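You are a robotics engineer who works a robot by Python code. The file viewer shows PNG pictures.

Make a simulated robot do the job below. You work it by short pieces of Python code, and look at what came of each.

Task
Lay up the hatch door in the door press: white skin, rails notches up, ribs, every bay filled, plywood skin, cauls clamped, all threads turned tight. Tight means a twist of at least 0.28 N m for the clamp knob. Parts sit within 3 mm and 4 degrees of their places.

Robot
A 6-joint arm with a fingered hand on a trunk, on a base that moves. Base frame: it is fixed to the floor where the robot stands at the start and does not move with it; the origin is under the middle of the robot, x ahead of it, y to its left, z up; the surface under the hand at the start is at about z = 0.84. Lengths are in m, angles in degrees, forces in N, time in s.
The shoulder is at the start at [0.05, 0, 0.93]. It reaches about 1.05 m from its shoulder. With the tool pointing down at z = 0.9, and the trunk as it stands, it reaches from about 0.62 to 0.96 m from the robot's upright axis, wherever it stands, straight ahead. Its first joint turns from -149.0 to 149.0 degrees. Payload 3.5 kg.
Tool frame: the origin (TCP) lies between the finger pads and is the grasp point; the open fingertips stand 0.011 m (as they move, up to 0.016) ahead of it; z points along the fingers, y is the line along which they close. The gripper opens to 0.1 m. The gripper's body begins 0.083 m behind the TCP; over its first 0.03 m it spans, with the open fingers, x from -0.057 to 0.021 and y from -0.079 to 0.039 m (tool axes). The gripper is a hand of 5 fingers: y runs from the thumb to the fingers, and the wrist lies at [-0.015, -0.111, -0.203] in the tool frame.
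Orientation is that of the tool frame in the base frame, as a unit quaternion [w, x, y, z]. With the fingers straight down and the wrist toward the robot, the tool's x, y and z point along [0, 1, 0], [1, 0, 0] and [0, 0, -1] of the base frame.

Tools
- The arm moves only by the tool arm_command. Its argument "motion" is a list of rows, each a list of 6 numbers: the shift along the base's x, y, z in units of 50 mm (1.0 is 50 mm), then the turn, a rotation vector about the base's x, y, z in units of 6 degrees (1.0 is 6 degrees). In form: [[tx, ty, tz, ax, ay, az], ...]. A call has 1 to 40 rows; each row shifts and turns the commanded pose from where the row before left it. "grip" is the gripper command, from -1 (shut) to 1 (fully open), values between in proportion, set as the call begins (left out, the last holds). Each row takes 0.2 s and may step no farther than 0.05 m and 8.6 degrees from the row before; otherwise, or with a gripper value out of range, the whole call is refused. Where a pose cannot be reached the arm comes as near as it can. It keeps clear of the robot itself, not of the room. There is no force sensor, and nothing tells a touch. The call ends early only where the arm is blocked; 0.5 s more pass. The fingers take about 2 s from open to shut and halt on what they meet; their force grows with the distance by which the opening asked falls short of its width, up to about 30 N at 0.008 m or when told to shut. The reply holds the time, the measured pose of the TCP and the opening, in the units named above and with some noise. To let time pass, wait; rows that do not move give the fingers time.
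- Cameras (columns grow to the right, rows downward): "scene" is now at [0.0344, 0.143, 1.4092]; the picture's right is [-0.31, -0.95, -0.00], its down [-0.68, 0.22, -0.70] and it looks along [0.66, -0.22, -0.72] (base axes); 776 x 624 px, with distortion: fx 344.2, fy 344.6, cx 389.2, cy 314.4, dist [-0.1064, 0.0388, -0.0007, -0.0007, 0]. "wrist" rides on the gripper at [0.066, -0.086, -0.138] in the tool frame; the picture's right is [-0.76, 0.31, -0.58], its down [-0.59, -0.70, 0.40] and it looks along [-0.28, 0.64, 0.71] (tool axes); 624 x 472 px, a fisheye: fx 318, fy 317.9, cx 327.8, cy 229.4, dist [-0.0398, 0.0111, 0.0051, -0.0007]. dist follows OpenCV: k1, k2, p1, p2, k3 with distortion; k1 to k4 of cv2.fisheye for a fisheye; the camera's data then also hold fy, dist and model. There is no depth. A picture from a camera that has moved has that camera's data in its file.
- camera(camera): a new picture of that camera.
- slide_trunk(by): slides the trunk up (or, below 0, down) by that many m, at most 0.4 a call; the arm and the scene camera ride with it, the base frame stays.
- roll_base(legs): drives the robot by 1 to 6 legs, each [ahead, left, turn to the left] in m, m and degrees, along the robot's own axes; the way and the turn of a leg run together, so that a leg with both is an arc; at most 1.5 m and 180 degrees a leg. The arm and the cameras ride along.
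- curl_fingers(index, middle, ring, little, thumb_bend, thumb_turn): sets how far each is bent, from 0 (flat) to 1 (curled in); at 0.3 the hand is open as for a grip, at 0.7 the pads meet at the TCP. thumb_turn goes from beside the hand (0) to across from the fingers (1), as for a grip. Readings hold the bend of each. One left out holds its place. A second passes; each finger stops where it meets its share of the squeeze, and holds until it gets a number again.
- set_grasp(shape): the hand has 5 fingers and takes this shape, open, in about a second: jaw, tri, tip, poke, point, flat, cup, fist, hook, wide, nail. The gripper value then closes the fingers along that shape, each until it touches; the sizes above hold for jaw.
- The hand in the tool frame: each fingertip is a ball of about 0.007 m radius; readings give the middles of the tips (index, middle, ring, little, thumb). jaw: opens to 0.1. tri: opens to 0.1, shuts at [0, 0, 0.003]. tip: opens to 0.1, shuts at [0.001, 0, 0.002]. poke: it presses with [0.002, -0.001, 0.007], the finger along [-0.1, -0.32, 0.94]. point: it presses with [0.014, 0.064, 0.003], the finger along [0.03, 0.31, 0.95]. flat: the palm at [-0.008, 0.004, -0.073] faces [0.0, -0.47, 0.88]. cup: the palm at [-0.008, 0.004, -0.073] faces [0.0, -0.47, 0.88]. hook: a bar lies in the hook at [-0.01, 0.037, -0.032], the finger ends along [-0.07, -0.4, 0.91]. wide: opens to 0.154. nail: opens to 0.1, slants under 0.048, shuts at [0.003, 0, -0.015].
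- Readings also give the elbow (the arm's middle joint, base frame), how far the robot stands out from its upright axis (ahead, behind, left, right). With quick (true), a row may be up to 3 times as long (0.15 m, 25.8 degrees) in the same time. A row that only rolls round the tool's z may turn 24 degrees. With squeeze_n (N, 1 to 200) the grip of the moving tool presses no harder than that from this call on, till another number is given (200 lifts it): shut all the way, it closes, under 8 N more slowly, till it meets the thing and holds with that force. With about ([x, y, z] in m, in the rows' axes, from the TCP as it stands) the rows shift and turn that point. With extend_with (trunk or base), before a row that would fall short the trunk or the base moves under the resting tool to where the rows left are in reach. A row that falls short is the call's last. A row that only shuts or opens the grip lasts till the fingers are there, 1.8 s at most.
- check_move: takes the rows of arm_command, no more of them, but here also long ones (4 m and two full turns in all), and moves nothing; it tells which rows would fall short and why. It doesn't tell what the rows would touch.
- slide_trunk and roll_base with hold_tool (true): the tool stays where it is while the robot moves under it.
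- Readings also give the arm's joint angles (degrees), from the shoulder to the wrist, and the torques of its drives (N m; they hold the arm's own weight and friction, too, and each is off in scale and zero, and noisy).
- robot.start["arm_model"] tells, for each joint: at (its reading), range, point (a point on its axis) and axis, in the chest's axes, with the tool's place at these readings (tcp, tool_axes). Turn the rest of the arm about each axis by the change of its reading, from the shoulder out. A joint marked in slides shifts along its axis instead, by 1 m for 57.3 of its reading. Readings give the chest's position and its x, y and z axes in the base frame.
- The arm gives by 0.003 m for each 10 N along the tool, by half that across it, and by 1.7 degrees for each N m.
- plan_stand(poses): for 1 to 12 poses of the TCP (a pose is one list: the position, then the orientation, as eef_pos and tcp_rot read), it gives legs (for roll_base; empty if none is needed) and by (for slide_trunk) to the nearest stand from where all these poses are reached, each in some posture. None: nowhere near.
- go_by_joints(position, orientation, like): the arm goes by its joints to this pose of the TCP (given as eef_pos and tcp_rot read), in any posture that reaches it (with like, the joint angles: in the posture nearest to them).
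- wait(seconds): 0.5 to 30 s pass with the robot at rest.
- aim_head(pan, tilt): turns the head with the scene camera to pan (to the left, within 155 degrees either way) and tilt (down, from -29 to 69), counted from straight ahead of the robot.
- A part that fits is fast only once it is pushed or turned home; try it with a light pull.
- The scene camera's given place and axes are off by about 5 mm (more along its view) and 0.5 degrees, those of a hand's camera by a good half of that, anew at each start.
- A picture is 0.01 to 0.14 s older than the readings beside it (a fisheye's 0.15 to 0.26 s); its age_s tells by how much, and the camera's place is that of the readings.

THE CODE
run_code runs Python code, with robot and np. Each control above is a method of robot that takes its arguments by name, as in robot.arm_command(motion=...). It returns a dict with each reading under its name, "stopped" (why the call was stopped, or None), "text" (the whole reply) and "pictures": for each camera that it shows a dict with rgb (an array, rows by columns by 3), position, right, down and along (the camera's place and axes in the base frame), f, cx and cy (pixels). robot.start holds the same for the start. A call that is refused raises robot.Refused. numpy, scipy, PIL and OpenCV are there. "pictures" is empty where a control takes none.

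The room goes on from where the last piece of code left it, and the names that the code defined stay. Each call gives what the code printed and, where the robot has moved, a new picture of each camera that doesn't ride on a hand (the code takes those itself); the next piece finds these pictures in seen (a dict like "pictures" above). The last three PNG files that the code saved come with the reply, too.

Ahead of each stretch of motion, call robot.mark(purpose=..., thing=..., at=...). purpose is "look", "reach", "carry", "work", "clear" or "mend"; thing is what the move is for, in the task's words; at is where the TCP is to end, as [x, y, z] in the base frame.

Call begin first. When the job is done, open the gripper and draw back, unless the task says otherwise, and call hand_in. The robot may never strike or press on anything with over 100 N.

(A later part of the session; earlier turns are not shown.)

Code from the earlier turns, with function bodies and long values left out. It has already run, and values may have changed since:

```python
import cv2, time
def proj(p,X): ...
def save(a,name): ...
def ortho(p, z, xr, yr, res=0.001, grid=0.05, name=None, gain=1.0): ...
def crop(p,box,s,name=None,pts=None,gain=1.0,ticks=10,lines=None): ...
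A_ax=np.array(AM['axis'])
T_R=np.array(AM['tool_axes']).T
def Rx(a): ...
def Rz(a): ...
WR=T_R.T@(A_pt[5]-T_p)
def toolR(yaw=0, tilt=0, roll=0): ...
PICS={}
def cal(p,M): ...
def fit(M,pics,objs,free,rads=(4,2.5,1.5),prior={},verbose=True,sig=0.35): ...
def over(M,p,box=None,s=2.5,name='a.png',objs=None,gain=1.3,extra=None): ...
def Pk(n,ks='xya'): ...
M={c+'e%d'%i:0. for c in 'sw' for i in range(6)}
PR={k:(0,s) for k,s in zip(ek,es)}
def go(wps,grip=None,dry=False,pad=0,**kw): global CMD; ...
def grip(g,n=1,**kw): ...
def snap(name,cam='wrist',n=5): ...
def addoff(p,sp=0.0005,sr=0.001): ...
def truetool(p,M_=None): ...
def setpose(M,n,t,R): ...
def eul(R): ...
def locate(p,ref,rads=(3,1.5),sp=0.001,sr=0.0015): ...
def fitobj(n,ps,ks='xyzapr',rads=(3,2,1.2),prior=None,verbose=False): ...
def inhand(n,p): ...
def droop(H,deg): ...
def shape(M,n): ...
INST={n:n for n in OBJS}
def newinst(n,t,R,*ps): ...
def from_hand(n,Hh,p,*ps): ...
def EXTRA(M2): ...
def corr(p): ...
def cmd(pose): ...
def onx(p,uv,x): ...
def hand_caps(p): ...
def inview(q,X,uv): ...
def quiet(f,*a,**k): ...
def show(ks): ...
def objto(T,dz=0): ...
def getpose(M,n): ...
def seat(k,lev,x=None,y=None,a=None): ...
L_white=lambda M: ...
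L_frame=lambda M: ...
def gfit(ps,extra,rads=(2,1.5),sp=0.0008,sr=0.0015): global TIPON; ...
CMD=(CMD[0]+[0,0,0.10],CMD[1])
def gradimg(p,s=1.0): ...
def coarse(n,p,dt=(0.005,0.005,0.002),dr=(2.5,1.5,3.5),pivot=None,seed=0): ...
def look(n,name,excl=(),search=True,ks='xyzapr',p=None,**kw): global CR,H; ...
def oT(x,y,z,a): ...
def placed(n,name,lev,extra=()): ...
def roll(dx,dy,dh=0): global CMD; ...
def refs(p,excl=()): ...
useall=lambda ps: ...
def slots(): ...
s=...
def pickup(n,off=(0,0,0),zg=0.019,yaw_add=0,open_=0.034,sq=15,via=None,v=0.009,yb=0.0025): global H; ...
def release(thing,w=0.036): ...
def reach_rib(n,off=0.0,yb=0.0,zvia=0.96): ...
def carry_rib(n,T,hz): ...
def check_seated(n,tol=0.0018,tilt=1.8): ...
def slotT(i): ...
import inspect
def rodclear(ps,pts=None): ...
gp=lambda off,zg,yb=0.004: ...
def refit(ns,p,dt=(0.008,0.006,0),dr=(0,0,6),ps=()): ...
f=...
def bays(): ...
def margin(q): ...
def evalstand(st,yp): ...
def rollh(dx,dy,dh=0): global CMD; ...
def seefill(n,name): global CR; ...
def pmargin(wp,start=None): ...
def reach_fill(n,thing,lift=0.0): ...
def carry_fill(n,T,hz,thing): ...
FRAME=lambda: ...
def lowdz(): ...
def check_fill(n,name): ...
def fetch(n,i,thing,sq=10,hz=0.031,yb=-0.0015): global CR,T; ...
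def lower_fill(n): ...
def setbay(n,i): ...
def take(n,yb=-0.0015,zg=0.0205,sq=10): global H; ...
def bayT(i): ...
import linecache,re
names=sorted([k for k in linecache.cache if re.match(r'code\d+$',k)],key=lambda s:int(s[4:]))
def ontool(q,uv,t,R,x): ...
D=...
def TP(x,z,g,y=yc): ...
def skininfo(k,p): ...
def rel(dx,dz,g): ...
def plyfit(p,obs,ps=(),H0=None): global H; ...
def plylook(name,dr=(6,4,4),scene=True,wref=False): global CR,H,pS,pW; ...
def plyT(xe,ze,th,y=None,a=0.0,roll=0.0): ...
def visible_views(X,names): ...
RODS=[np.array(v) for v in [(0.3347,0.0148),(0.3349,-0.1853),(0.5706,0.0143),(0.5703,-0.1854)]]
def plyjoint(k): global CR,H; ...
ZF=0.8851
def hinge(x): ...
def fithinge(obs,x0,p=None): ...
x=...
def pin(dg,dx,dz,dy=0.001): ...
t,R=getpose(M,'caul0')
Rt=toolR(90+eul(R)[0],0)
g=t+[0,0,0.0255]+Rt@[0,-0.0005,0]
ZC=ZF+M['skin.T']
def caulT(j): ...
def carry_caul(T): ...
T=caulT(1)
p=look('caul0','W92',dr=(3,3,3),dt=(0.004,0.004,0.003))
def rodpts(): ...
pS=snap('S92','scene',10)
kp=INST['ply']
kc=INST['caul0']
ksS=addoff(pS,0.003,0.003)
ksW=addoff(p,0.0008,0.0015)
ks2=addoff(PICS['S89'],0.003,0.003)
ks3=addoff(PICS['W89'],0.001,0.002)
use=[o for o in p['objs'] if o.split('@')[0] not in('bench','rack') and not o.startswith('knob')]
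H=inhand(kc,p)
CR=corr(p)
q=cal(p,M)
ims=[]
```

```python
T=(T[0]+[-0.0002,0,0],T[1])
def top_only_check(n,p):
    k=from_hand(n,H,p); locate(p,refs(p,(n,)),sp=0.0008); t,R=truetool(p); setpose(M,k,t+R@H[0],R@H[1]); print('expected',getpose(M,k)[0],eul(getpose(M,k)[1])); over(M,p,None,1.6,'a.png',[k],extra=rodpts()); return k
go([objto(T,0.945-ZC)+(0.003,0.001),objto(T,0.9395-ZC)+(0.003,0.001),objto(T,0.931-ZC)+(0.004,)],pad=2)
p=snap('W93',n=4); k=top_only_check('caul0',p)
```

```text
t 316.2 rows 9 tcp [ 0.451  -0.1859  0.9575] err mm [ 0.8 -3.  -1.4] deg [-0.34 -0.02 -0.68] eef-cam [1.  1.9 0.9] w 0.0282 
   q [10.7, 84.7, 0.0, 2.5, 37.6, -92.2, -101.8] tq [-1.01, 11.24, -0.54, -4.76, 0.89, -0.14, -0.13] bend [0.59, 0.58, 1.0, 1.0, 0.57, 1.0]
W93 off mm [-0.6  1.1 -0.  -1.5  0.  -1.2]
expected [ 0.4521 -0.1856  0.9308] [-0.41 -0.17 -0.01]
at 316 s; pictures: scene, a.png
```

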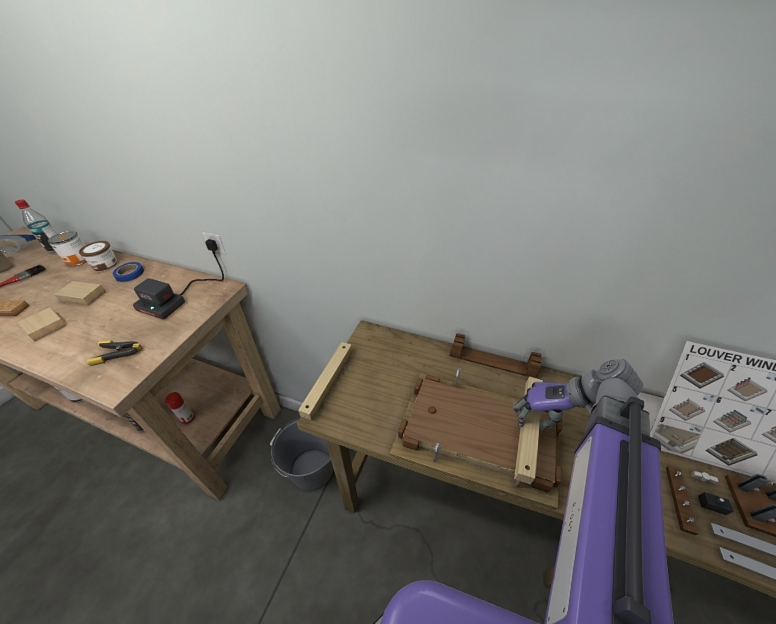

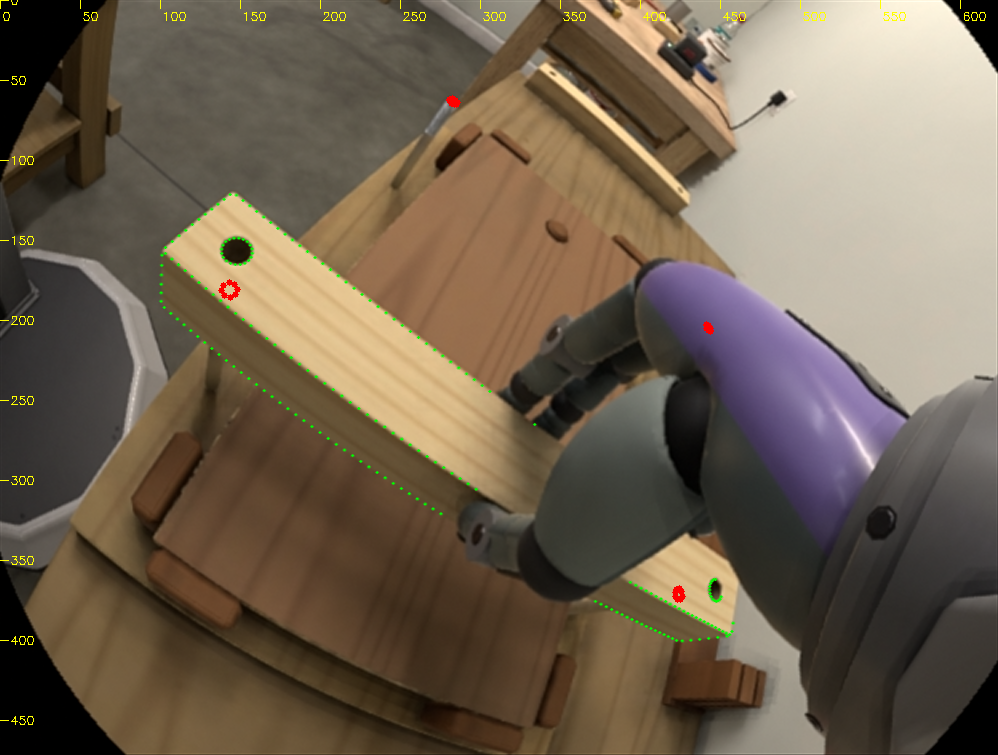

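```python
P0=CMD[0].copy()
go([(P0+[0.0002,0.0002,ZC-0.9308],Rz(0.25)@CMD[1],0.012)],pad=2)
p=snap('W94',n=4); k=top_only_check('caul0',p)
```

```text
t 317.5 rows 6 tcp [ 0.4508 -0.1844  0.9174] err mm [ 0.3 -1.7  0.6] deg [-0.36  0.   -0.42] eef-cam [ 2.6 -1.   0.1] w 0.0282 
   q [10.6, 80.3, 0.0, 2.9, 37.4, -89.0, -104.7] tq [-1.31, 11.26, -0.46, -8.56, 0.61, -0.34, -0.05] bend [0.59, 0.58, 1.0, 1.0, 0.57, 1.0]
W94 off mm [ 0.2 -0.1 -0.6 -2.  -0.3 -1.6]
expected [ 0.4527 -0.1853  0.89  ] [ 0.07 -0.17 -0.06]
at 318 s; pictures: scene, a.png
```

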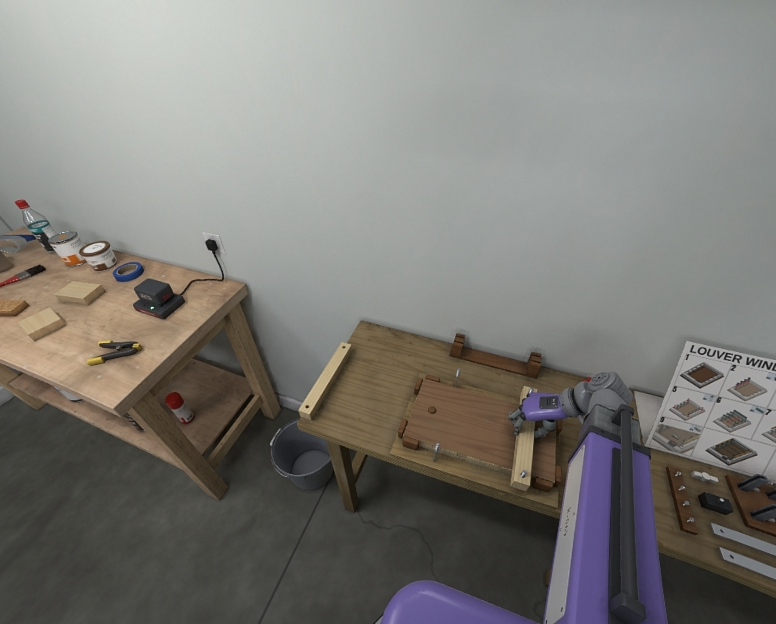

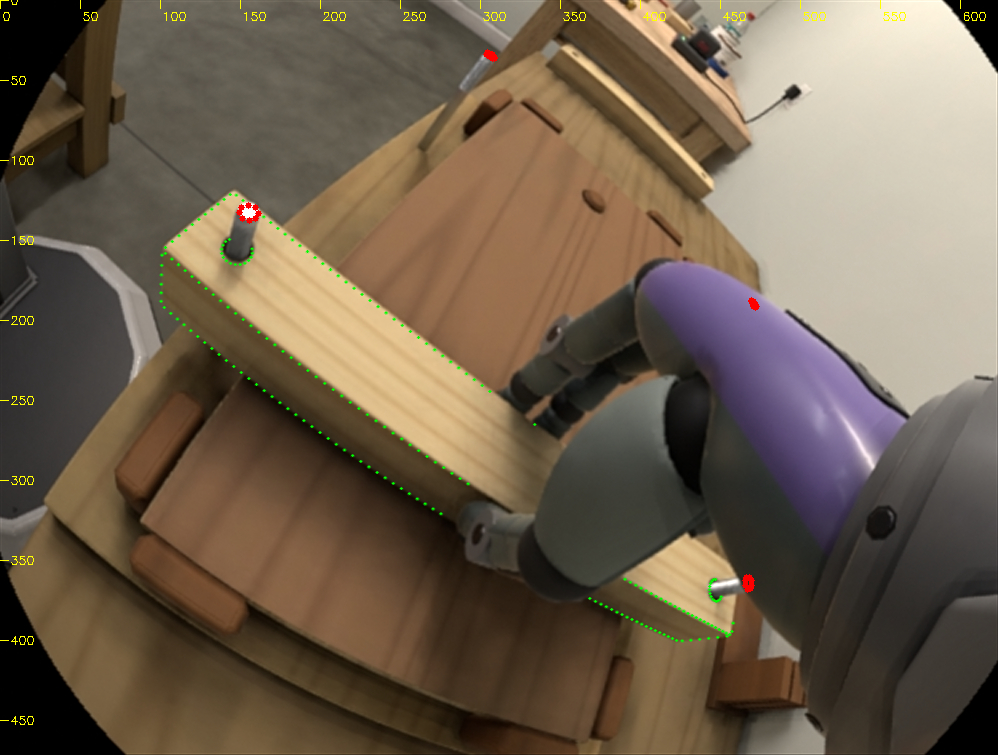

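```python
L_caul=lambda M:M['skin.T']*2+M['rail.H']
release('caul',0.045)
p=placed('caul0','W95',L_caul); print(getpose(M,INST['caul0'])[0])
CR=(np.array([-0.0014,0.001,0.001]),Rz(0.3)@Rx(0.2))
t,R=getpose(M,'caul1'); Rt=toolR(90+eul(R)[0],0); g=t+[0,0,0.0255]+Rt@[0,0.001,0]; P0=CMD[0].copy()
robot.mark(purpose="reach",thing="caul",at=[float(x) for x in g])
wp=[(P0+[0,0,0.035],CMD[1],0.025,0.02),(np.array([0.455,0.0,0.962]),Rt,0.045,0.06),cmd((g+[0,-0.03,0.055],Rt))+(0.045,0.03),cmd((g+[0,0,0.026],Rt))+(0.02,0.012),cmd((g,Rt))+(0.01,)]
m=pmargin(wp); print(m); assert m[0]>1 and m[1]>0.02
go(wp,pad=1); grip(-1,squeeze_n=22)
H=(Rt.T@(t-g),Rt.T@R); H[0][1]=-0.002
p=snap('W96',n=3); save(p['rgb'],'w.png')
T=caulT(0); T=(T[0]+[-0.0002,0,0],T[1]); CR=(np.array([-0.001,0.002,0.0012]),Rz(0.4)@Rx(0.3))
robot.mark(purpose="carry",thing="caul",at=[float(x) for x in objto(T)[0]]); P0=CMD[0].copy()
wp=[(P0+[0,0,0.04],CMD[1],0.025,0.03),oT(0.458,0.15,0.956,0)+(0.04,0.06),oT(T[0][0],T[0][1]+0.02,0.96,0)+(0.035,0.02),objto(T,0.9495-ZC)+(0.012,)]
m=pmargin(wp); print(m); assert m[0]>1
go(wp,pad=3)
p=look('caul1','W97',dr=(3,3,3),dt=(0.004,0.004,0.003)); over(M,p,None,1.6,'a.png',[INST['caul1'],INST['ply']],extra=rodpts()); print(T[0],eul(T[1]))
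```

```text
t 319.6 rows 1 tcp [ 0.4504 -0.1833  0.9149] err mm [-0.  -0.6 -1.9] deg [-0.29  0.09 -0.37] eef-cam [ 2.4 -1.7  1.2] w 0.0461 
   q [10.6, 80.2, 0.0, 2.9, 37.5, -88.9, -104.8] tq [-1.26, 10.53, -0.93, -6.81, 0.61, 0.09, -0.12] bend [0.52, 0.52, 0.93, 0.96, 0.52, 1.0]
   tips [[0.0073, 0.0286, 0.0039], [-0.0082, 0.03, 0.0034], [-0.0237, -0.0158, -0.0412], [-0.0326, -0.0163, -0.0492], [-0.0001, -0.0308, 0.0029]]
W95 off [-0.4 -0.8  0.9 -2.2 -0.1 -3. ]
caul0@3.x 0.4514; caul0@3.y -0.1843; caul0@3.a -0.1925
[ 0.4514 -0.1843  0.8886]
(np.float64(8.42506773047519), np.float64(0.06216985087406739), 19)
t 323.9 rows 20 tcp [0.4714 0.3791 0.8639] err mm [ 0.3 -1.  -2.5] deg [-0.24  0.   -0.69] eef-cam [ 1.6 -0.3  0.6] w 0.0461 
   q [-41.4, 78.9, 0.0, 14.0, 32.5, -56.9, -61.0] tq [-0.73, 15.41, -0.51, -8.46, 0.49, 0.72, -0.2] bend [0.52, 0.51, 0.93, 0.96, 0.52, 1.0]
t 325.5 rows 1 tcp [0.4714 0.3789 0.8638] err mm [ 0.3 -1.2 -2.7] deg [-0.21  0.01 -0.67] eef-cam [ 1.7 -0.4  0.4] w 0.0279 
   q [-41.3, 78.9, 0.0, 14.0, 32.5, -56.9, -61.1] tq [-0.81, 16.66, -0.44, -7.73, 0.54, 0.67, -0.06] bend [0.58, 0.59, 0.98, 1.0, 0.57, 1.0]
   tips [[0.0078, 0.0205, 0.0039], [-0.0093, 0.0224, 0.0039], [-0.023, -0.0184, -0.0484], [-0.0322, -0.0172, -0.0575], [0.0001, -0.0233, 0.0029]]
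(np.float64(10.167585879473288), np.float64(0.06929501377536552), 14)
t 329.0 rows 17 tcp [0.4537 0.018  0.976 ] err mm [ 2.2 -0.5 -0.2] deg [-0.29 -0.06 -0.63] eef-cam [ 0.4 -1.   0.1] w 0.028 
   q [-12.0, 86.9, 0.0, 2.7, 36.6, -80.1, -82.0] tq [-0.89, 11.88, -0.89, -2.78, 0.86, 0.23, 0.0] bend [0.59, 0.59, 1.0, 1.0, 0.56, 1.0]
W97 off mm [-0.8 -0.  -0.2 -0.   0.8  0.2]
coarse [2.3 0.6 2.9] [-1.   1.3  2. ] -2.86 -4.14
caul1@0 [0.4539 0.0166 0.9525] eul [ 1.63  1.18 -1.  ] sd [0.14 0.15 0.18 0.08 0.14 0.17]
H [-0.0012 -0.0015  0.0232] [-88.02   1.19  -1.01] CR [-1.3  0.5  0.5] [0.62 0.01 0.29]
[0.4525 0.0146 0.8886] [-0.12  0.    0.  ]
at 329 s; pictures: scene, w.png, a.png
```

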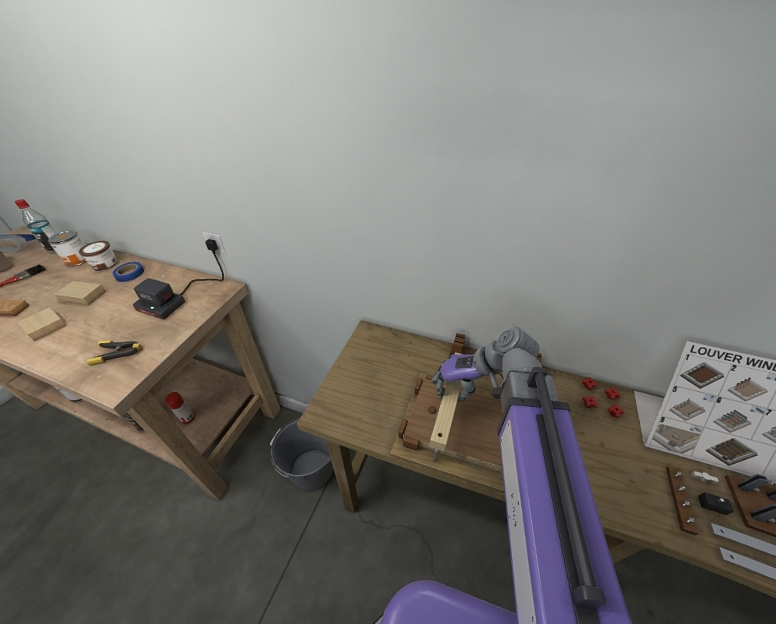

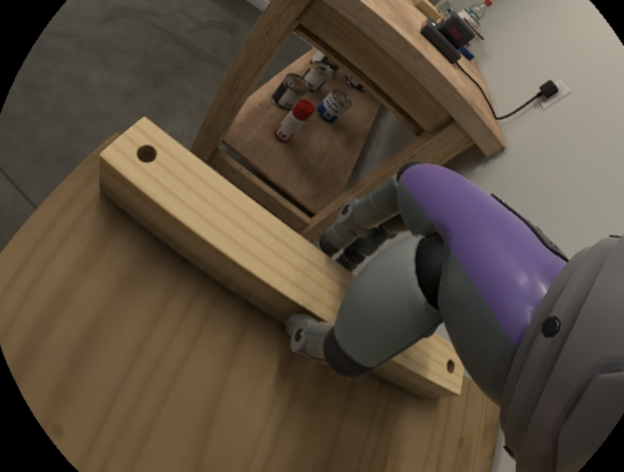

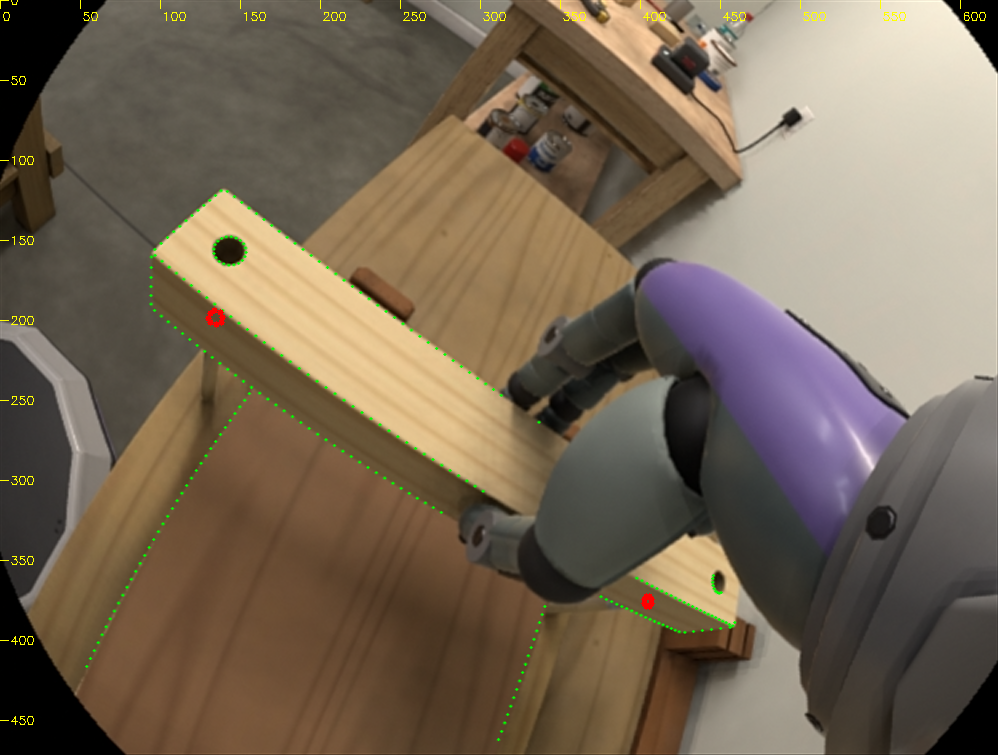

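```python
pS=snap('S97','scene',10); kc=INST['caul1']
ksS=addoff(pS,0.003,0.003); ksW=addoff(p,0.001,0.0015)
use=[o for o in p['objs'] if o.split('@')[0] not in('rack',) and not o.startswith('knob')]
quiet(fit,M,[pS,p],use,ksS+ksW+Pk(kc,'xyzapr'),rads=(3,2,1.3,1.0),prior=PR)
print(np.round([M[x]*1000 for x in ksS+ksW],1),getpose(M,kc)[0],eul(getpose(M,kc)[1]))
H=inhand(kc,p); CR=corr(p); print(H[0],(CR[0]*1000).round(1),eul(CR[1]))
q=cal(p,M); ims=[]
for X_ in [np.r_[RODS[0],0.87],np.r_[RODS[2],0.89]]:
    u=proj(q,np.array([X_]))[0].round(); ims.append(crop(q,(u[0]-25,u[1]-25,u[0]+25,u[1]+25),8,gain=1.8,lines=[(np.r_[r,0.858],np.r_[r,0.9413]) for r in RODS]))
save(np.hstack(ims),'c.png'); over(M,pS,(395,340,505,470),8,'b.png',[kc,INST['ply'],'rods'])
```

```text
[ 5.2 -3.6  0.1  3.1  2.5  1.9 -1.2 -0.7  1.3 -1.   0.  -0.3] [0.4534 0.0158 0.9538] [ 1.48  0.92 -0.88]
[-0.0009 -0.0013  0.0234] [-1.   1.4 -1. ] [0.65 0.06 0.34]
at 329 s; pictures: c.png, b.png
```

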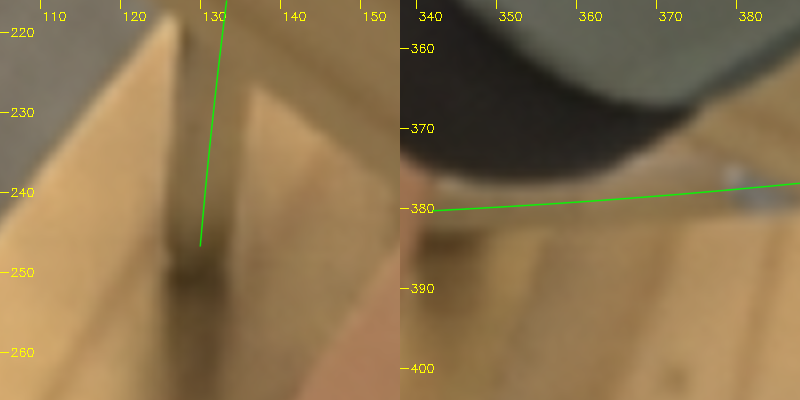

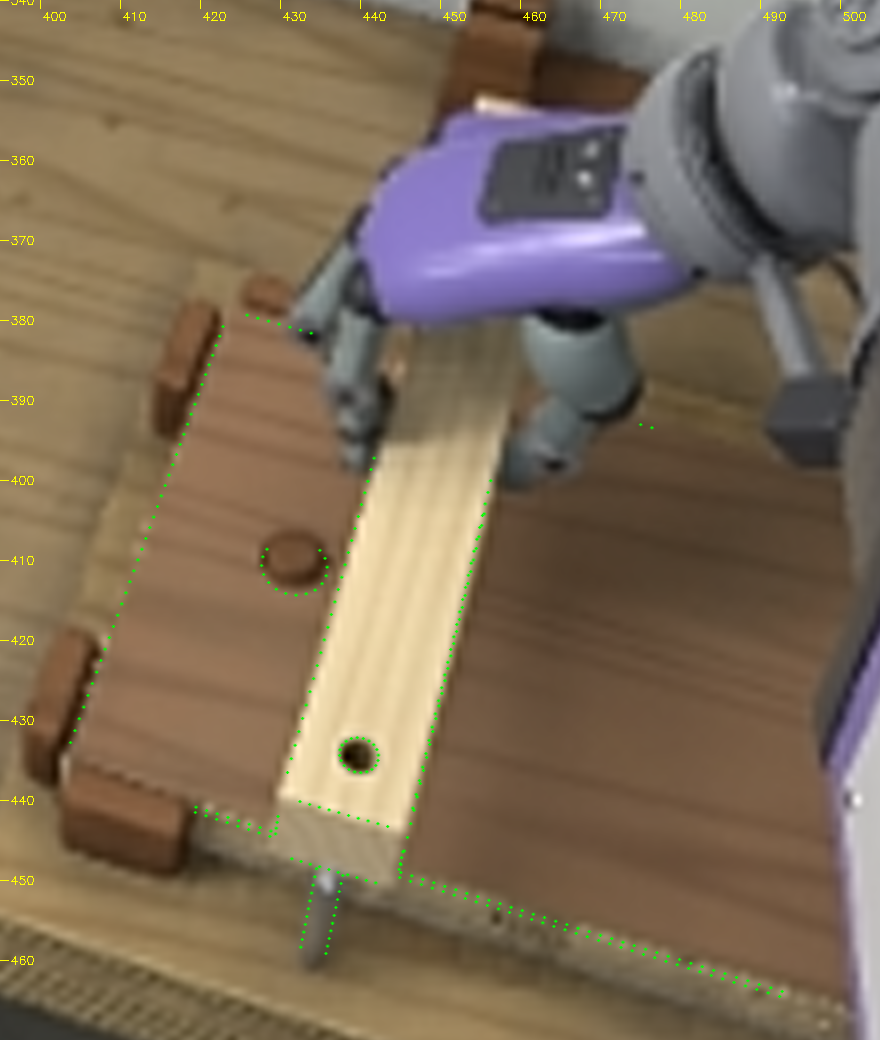

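```python
T=(T[0]+[-0.0003,0,0],T[1])
go([objto(T,0.946-ZC)+(0.004,0.001),objto(T,0.9405-ZC)+(0.003,0.001),objto(T,0.932-ZC)+(0.004,)],pad=2)
p=snap('W98',n=4); k=top_only_check('caul1',p)
```

```text
t 330.9 rows 9 tcp [0.4506 0.0167 0.952 ] err mm [ 0.7 -0.2 -2.4] deg [-0.25  0.06 -0.26] eef-cam [ 1.5 -1.4  1.3] w 0.0281 
   q [-11.7, 84.2, 0.0, 2.3, 37.7, -76.6, -83.5] tq [-0.99, 12.54, -0.5, -6.34, 0.97, 0.05, -0.1] bend [0.59, 0.59, 1.0, 1.0, 0.56, 1.0]
W98 off mm [-0.  -0.7 -0.6 -0.9  0.2 -0.2]
expected [0.4518 0.0149 0.9279] [0.25 0.13 0.04]
at 331 s; pictures: scene, a.png
```

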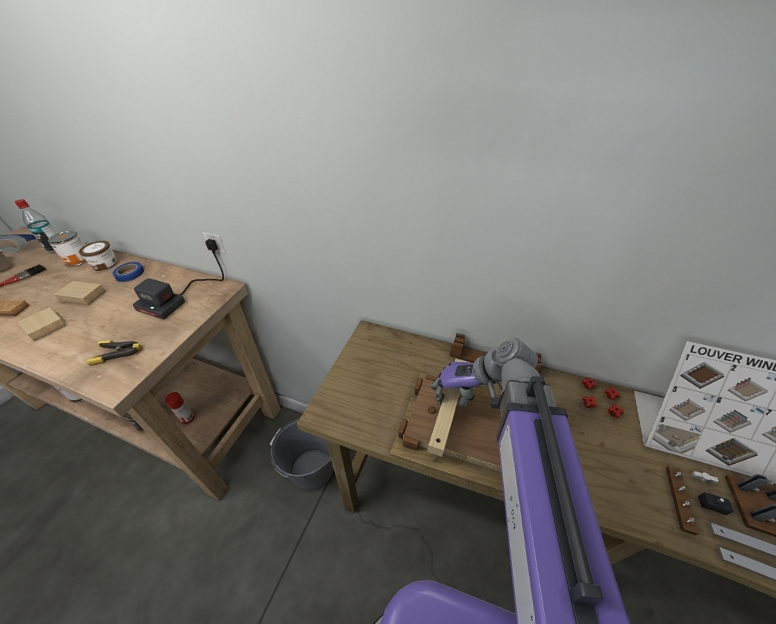

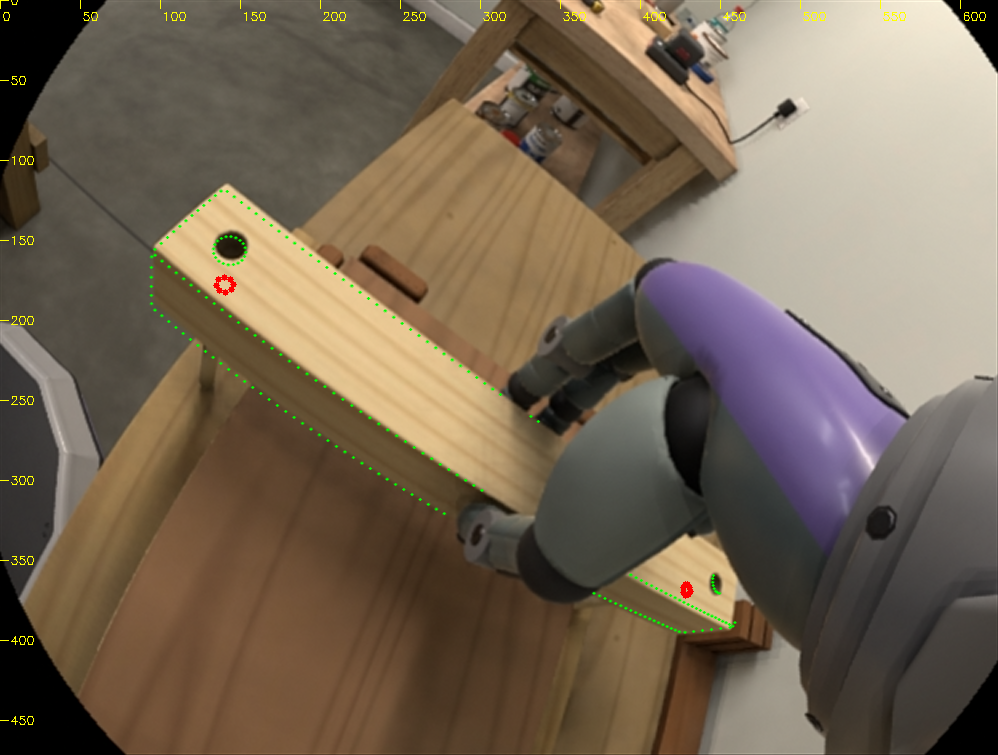

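```python
fitobj(k,[p],'xyzapr',rads=(4,3,2,1.2)); t,R=getpose(M,k); H=inhand(k,p)
print([(t+R@[s*M['caul.D']/2,0,0]).round(4) for s in(-1,1)])
assert abs(eul(R)[1])<2 and t[2]<0.934
P0=CMD[0].copy()
go([(P0+[0.0003,-0.0002,ZC-t[2]-0.0003],Rz(-0.3)@CMD[1],0.012)],pad=2)
p=snap('W99',n=4); k=top_only_check('caul1',p)
```

```text
caul1@1 [0.4513 0.0149 0.928 ] eul [-0.22  0.97  0.09] sd [0.17 0.22 0.18 0.1  0.16 0.23]
[array([0.333 , 0.0153, 0.93  ]), array([0.5697, 0.0144, 0.926 ])]
t 332.2 rows 6 tcp [0.4517 0.0159 0.9142] err mm [ 1.5 -0.8 -0.6] deg [-0.36  0.05 -0.4 ] eef-cam [1.6 0.4 0.6] w 0.0281 
   q [-11.6, 80.0, 0.0, 2.6, 38.3, -73.0, -85.9] tq [-0.96, 11.26, -0.91, -7.63, 0.37, 0.21, -0.01] bend [0.59, 0.59, 1.0, 1.0, 0.56, 1.0]
W99 off mm [-0.5 -0.7 -0.9 -1.   0.6 -1.2]
expected [0.452  0.0139 0.8898] [-0.72  0.98 -0.02]
at 332 s; pictures: scene, a.png
```

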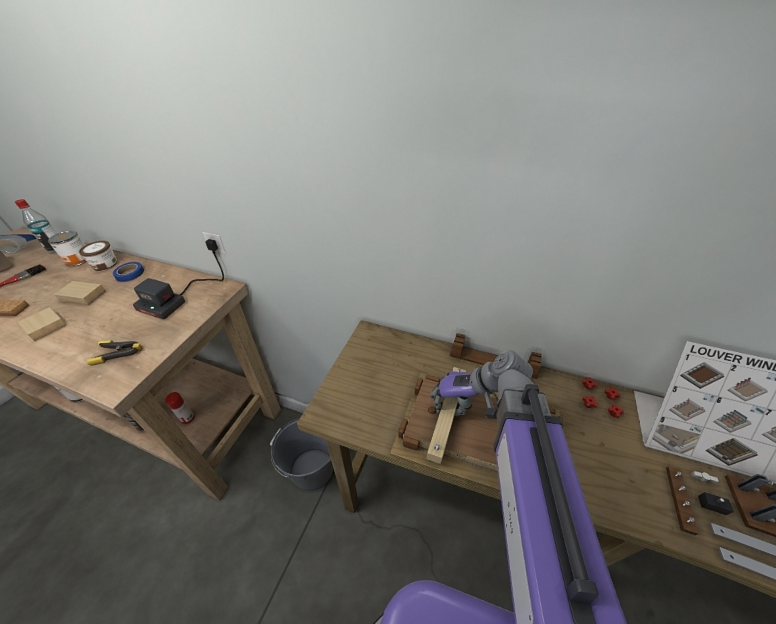

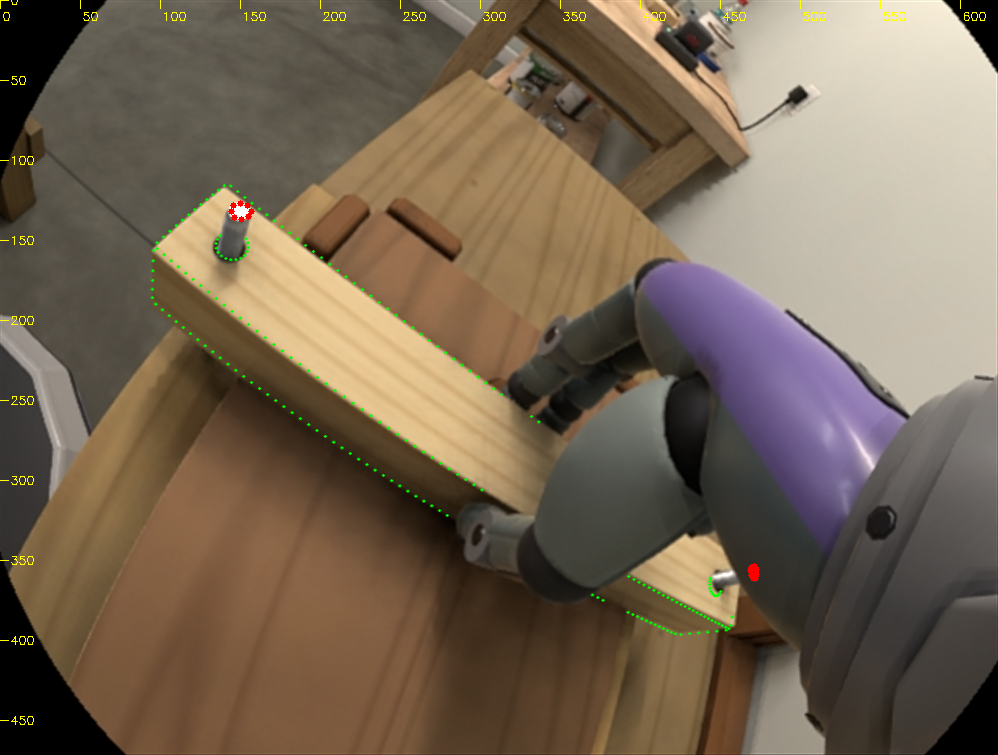

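```python
release('caul',0.046)
p=placed('caul1','W100',L_caul); over(M,p,None,1.4,'a.png',[INST['caul1']],extra=rodpts())
print({k:round(float(v),4) for k,v in M.items() if k.startswith('knob') and np.size(v)==1})
save(np.hstack([crop(PICS['W43'],(275,105,375,220),6,gain=1.7),crop(PICS['W49'],(295,80,425,195),6,gain=1.7)]),'b.png')
i7=A_ax[6]/np.linalg.norm(A_ax[6]); print('flange axis in tool',T_R.T@i7,'WR',WR)
```

```text
t 333.8 rows 1 tcp [0.4528 0.0149 0.9131] err mm [ 2.7 -1.8 -1.7] deg [-0.41  0.06 -0.51] eef-cam [-0.   0.  -0.2] w 0.0469 
   q [-11.6, 79.9, 0.0, 2.6, 38.4, -72.9, -85.9] tq [-1.12, 11.13, -1.26, -7.48, 0.75, 0.26, -0.08] bend [0.52, 0.51, 0.95, 0.97, 0.51, 1.0]
   tips [[0.009, 0.0295, 0.0043], [-0.0097, 0.0298, 0.0039], [-0.0234, -0.0171, -0.0425], [-0.0333, -0.0166, -0.0498], [0.0, -0.0307, 0.0026]]
W100 off [-1.6  0.2 -1.3  0.   1.3 -0.5]
caul1@3.x 0.4516; caul1@3.y 0.0149; caul1@3.a -0.3889
{'knob.H': 0.022, 'knob.R': 0.004, 'knob0.x': 0.6506, 'knob0.y': -0.3705, 'knob0.a': 0.0, 'knob0.z': 0.0, 'knob1.x': 0.7214, 'knob1.y': -0.3732, 'knob1.a': 0.0, 'knob1.z': 0.0, 'knob2.x': 0.7045, 'knob2.y': -0.4397, 'knob2.a': 0.0, 'knob2.z': 0.0, 'knob3.x': 0.6428, 'knob3.y': -0.4431, 'knob3.a': 0.0, 'knob3.z': 0.0}
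flange axis in tool [-0.      0.6018  0.7986] WR [-0.0149 -0.1113 -0.2029]
at 334 s; pictures: scene, a.png, b.png
```

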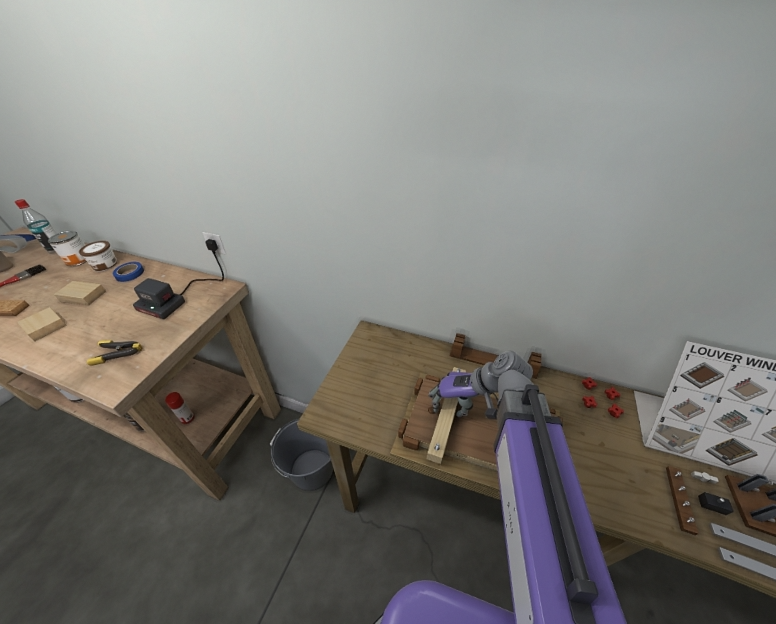

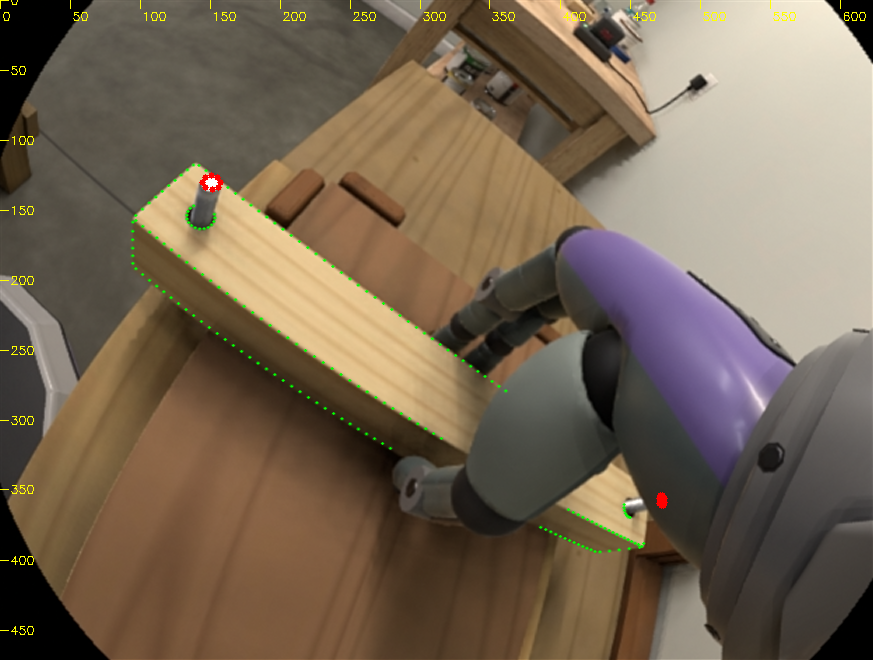

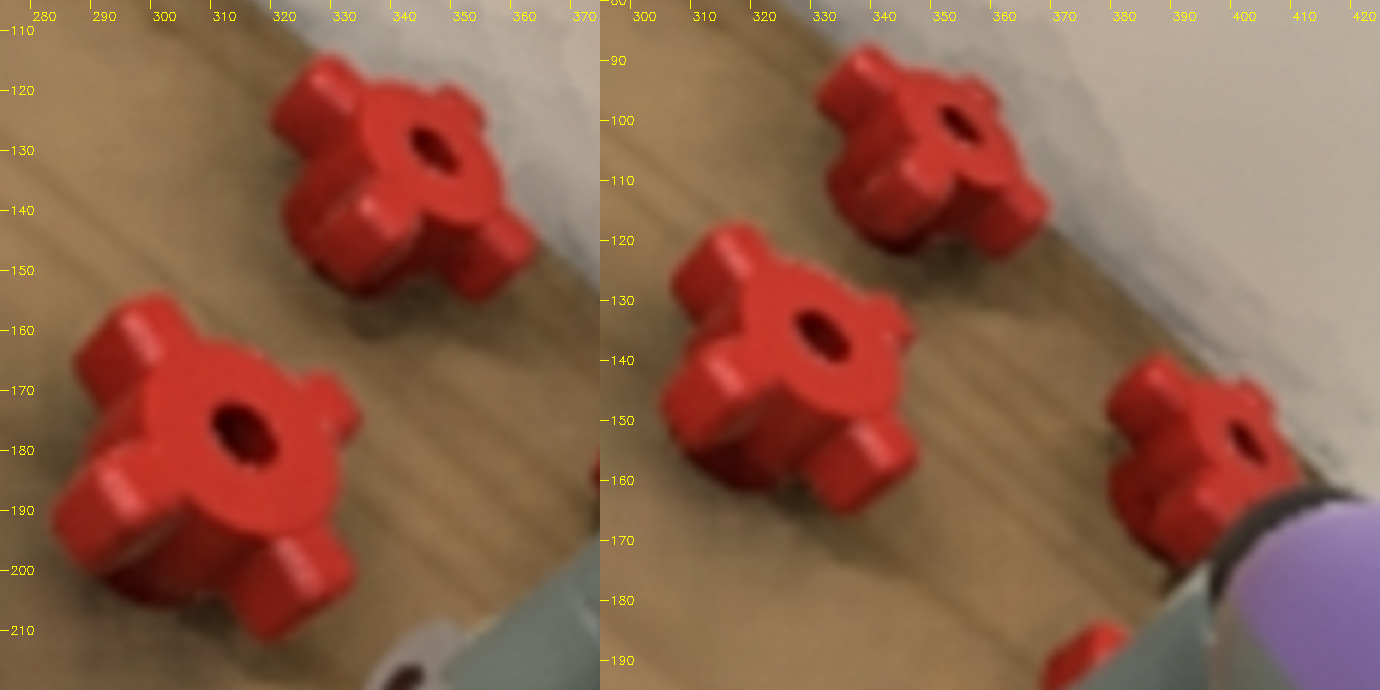

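```python
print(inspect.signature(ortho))
def orth(p,c,z,half=0.032,s=6000,gain=1.7):
    q=cal(p,M); n=int(2*half*s); u=(np.arange(n)+0.5)/s-half
    # picture: up is +x, left is +y
    X=np.stack(np.broadcast_arrays(c[0]-u[:,None],c[1]-u[None,:],z),-1).reshape(-1,3); uv=proj(q,X).reshape(n,n,2).astype(np.float32)
    im=np.clip(cv2.remap(q['rgb'].astype(np.float32),uv[...,0],uv[...,1],cv2.INTER_CUBIC)*gain,0,255).astype(np.uint8).copy()
    for r in (0.004,0.0125,0.0225): cv2.circle(im,(n//2,n//2),int(r*s),(0,255,0),1)
    cv2.putText(im,p['name'],(3,14),0,0.45,(255,255,0),1); return im
ims=[]
for i,ns in enumerate([['W43','W49','S97'],['W43','W49','S97'],['W48','W49','S97'],['W43','S92','S97']]):
    ims.append(np.vstack([orth(PICS[n],(M['knob%d.x'%i],M['knob%d.y'%i]),0.862) for n in ns]))
save(np.hstack(ims),'a.png')
```

```text
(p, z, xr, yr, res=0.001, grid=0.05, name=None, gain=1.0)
at 334 s; pictures: a.png
```

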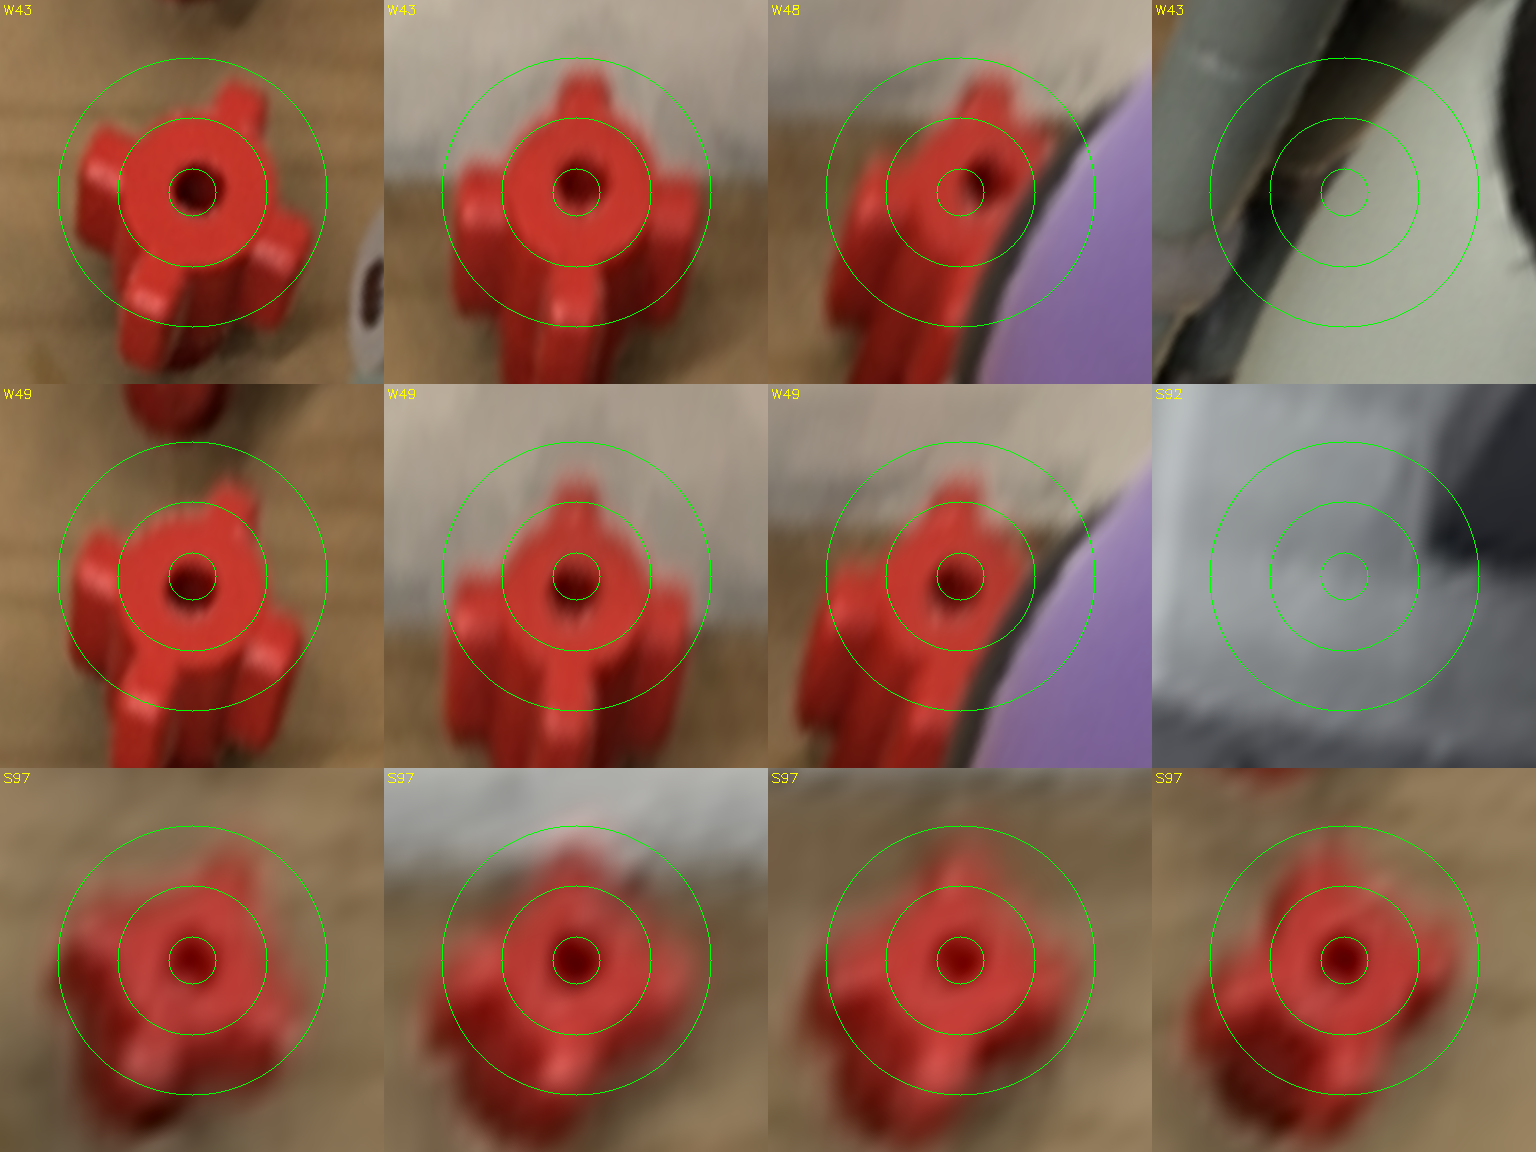

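```python
from scipy.optimize import minimize
KD=dict(Rh=0.013,H=0.022,Rl=0.020,w=0.008,z0=0.007,rc=0.003,Ro=0.0042)
def kparts(D):
    a=np.linspace(0,2*np.pi,32,endpoint=False)
    hub=np.vstack([np.c_[D['Rh']*np.cos(a),D['Rh']*np.sin(a),np.full(32,z)] for z in (0,D['H'])])
    b=np.linspace(0,np.pi/2,4); rc=D['rc']
    prof=np.vstack([np.c_[D['Rl']-rc+rc*np.cos(b),D['H']-rc+rc*np.sin(b)],np.c_[D['Rl']-rc+rc*np.cos(b),D['z0']+rc-rc*np.sin(b)]])
    bar=np.array([[s*r,y,z] for r,z in prof for s in(1,-1) for y in (D['w']/2,-D['w']/2)])
    hole=np.c_[D['Ro']*np.cos(a),D['Ro']*np.sin(a),np.full(32,D['H'])]
    return [hub,bar,bar[:,[1,0,2]]],hole
class KView:
    def __init__(s,p,c,half=None,S=4):
        s.q=cal(p,M); s.p=p; s.S=S; d=np.linalg.norm(c-s.q['position']); u=proj(s.q,np.array([c]))[0]
        half=half or int(0.036/d*330)+4; Hh,Ww=p['rgb'].shape[:2]
        s.x0,s.y0=max(0,int(u[0])-half),max(0,int(u[1])-half); s.x1,s.y1=min(Ww,int(u[0])+half),min(Hh,int(u[1])+half)
        im=p['rgb'][s.y0:s.y1,s.x0:s.x1].astype(np.float32); s.im=im
        g=(im[...,1]+4)/(im[...,0]+4)
        s.red=np.clip((0.62-g)/(0.62-0.36),0,1)
        s.wood=(1-s.red)*np.clip((0.90-g)/0.06,0,1)*np.clip((0.80-(im[...,2]+4)/(im[...,1]+4))/0.06+1,0,1)
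        s.R=im[...,0]
    def poly(s,X,img,v):
        u=(proj(s.q,X)-[s.x0-0.5,s.y0-0.5])*s.S-0.5; h=cv2.convexHull(u.astype(np.float32))
        cv2.fillConvexPoly(img,np.round(h*16).astype(np.int32),v,cv2.LINE_8,4)
    def render(s,t,R,D=None):
        parts,hole=kparts(D) if D else KP
        sh=((s.y1-s.y0)*s.S,(s.x1-s.x0)*s.S); A=np.zeros(sh,np.float32); B=np.zeros(sh,np.float32)
        for X in parts: s.poly(t+X@R.T,A,1.0)
        s.poly(t+hole@R.T,B,1.0)
        f=lambda Z: cv2.GaussianBlur(cv2.resize(Z,(s.x1-s.x0,s.y1-s.y0),interpolation=cv2.INTER_AREA),(0,0),0.7)
        return f(A),f(B)
    def cost(s,t,R,D=None,hw=1.5,bg=0.0):
        A,B=s.render(t,R,D); e=A-s.red; w=np.where(e<0,1.0,np.maximum(np.maximum(s.wood,s.red),bg))*(1-np.clip(B*3,0,1))
        c=(w*e*e).sum()
        if hw:
            if not hasattr(s,'top'): s.top=np.percentile(s.R[s.red>0.9],75) if (s.red>0.9).sum()>5 else 120.
            dark=np.clip((s.top*0.95-s.R)/(s.top*0.55),0,1); c+=hw*(B*(1-2*dark)).sum()+hw*B.sum()
        return c
    def show(s,t,R,D=None,z=7,gain=1.6):
        im=np.clip(cv2.resize(s.im,None,fx=z,fy=z,interpolation=cv2.INTER_CUBIC)*gain,0,255).astype(np.uint8).copy(); parts,hole=kparts(D) if D else KP
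        Z=np.zeros(im.shape[:2],np.uint8)
        for X in parts:
            u=(proj(s.q,t+X@R.T)-[s.x0-0.5,s.y0-0.5])*z-0.5; cv2.fillConvexPoly(Z,np.round(cv2.convexHull(u.astype(np.float32))).astype(np.int32),255)
        cs,_=cv2.findContours(Z,cv2.RETR_LIST,cv2.CHAIN_APPROX_NONE)
        for c in cs:
            for v in c[::5]: cv2.circle(im,tuple(int(a) for a in v[0]),1,(0,255,0),-1)
        for v in ((proj(s.q,t+hole[::2]@R.T)-[s.x0-0.5,s.y0-0.5])*z-0.5): cv2.circle(im,(int(round(v[0])),int(round(v[1]))),1,(0,255,255),-1)
        return im
KP=kparts(KD)
V0=[KView(PICS[n],np.array([0.6506,-0.3705,0.851])) for n in ('W43','W49')]
for v in V0:  # keep the neighbour out
    A,_=v.render(np.array([0.6506,-0.3705,0.84]),Rz(-23)); m=cv2.dilate((A>0.3).astype(np.uint8),np.ones((9,9))); v.red*=m
names=['Rh','H','Rl','w','z0','rc','Ro']
def f(x):
    D=dict(zip(names,np.array([KD[n] for n in names])+x[:7]*1e-3)); D['Ro']=KD['Ro']
    return sum(v.cost(np.array([0.6506+x[8+2*i]*1e-3,-0.3705+x[9+2*i]*1e-3,0.84]),Rz(-23+2*x[7]),D,bg=1.0) for i,v in enumerate(V0))
s=minimize(f,np.zeros(12),method='Powell',options=dict(xtol=0.02,ftol=1e-4)); x=s.x; print(x.round(2),s.fun,f(np.zeros(12)))
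D=dict(zip(names,np.array([KD[n] for n in names])+x[:7]*1e-3)); D['Ro']=KD['Ro']; print({k:round(v,4) for k,v in D.items()})
ims=[v.show(np.array([0.6506+x[8+2*i]*1e-3,-0.3705+x[9+2*i]*1e-3,0.84]),Rz(-23+2*x[7]),D) for i,v in enumerate(V0)]
def hcat(ims):
    h=max(i.shape[0] for i in ims); return np.hstack([np.pad(i,((0,h-i.shape[0]),(0,0),(0,0))) for i in ims])
save(hcat(ims),'a.png')
```

```text
Traceback (most recent call last):
  File "code159", line 49, in <module>
    V0=[KView(PICS[n],np.array([0.6506,-0.3705,0.851])) for n in ('W43','W49')]
        ~~~~~^^^^^^^^^^^^^^^^^^^^^^^^^^^^^^^^^^^^^^^^^^
  File "code159", line 13, in __init__
    s.q=cal(p,M); s.p=p; s.S=S; d=np.linalg.norm(c-s.q['position']); u=proj(s.q,np.array([c]))[0]
                                                                       ~~~~^^^^^^^^^^^^^^^^^^^
  File "code2", line 15, in proj
    K,D=KD(p)
        ~~^^^
TypeError: 'dict' object is not callable
at 334 s; pictures: none, as the robot has not moved
```

```python
KNOB=KD
src=''.join(linecache.cache['code2'][2]); i0=src.index('def KD('); i1=src.index('\ndef ',i0+5); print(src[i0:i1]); exec(src[i0:i1])
V0=[KView(PICS[n],np.array([0.6506,-0.3705,0.851])) for n in ('W43','W49')]
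for v in V0:
    A_,_=v.render(np.array([0.6506,-0.3705,0.84]),Rz(-23)); m=cv2.dilate((A_>0.3).astype(np.uint8),np.ones((9,9))); v.red*=m
kn=['Rh','H','Rl','w','z0','rc','Ro']
def kf(x):
    D_=dict(zip(kn,np.array([KNOB[n] for n in kn])+x[:7]*1e-3)); D_['Ro']=KNOB['Ro']
    return sum(v.cost(np.array([0.6506+x[8+2*i]*1e-3,-0.3705+x[9+2*i]*1e-3,0.84]),Rz(-23+2*x[7]),D_,bg=1.0) for i,v in enumerate(V0))
s=minimize(kf,np.zeros(12),method='Powell',options=dict(xtol=0.02,ftol=1e-4)); x=s.x; print(x.round(2),s.fun,kf(np.zeros(12)))
D_=dict(zip(kn,np.array([KNOB[n] for n in kn])+x[:7]*1e-3)); D_['Ro']=KNOB['Ro']; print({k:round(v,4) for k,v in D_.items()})
ims=[v.show(np.array([0.6506+x[8+2*i]*1e-3,-0.3705+x[9+2*i]*1e-3,0.84]),Rz(-23+2*x[7]),D_) for i,v in enumerate(V0)]
def hcat(ims):
    h=max(i.shape[0] for i in ims); return np.hstack([np.pad(i,((0,h-i.shape[0]),(0,0),(0,0))) for i in ims])
save(hcat(ims),'a.png')
```

```text
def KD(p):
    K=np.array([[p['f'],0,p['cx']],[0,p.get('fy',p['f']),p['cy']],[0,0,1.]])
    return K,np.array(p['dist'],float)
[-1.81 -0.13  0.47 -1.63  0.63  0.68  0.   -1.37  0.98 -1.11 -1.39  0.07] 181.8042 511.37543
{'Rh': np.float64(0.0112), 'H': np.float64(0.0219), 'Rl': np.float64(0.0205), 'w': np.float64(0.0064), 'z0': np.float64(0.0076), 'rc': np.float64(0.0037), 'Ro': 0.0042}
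at 334 s; pictures: a.png
```

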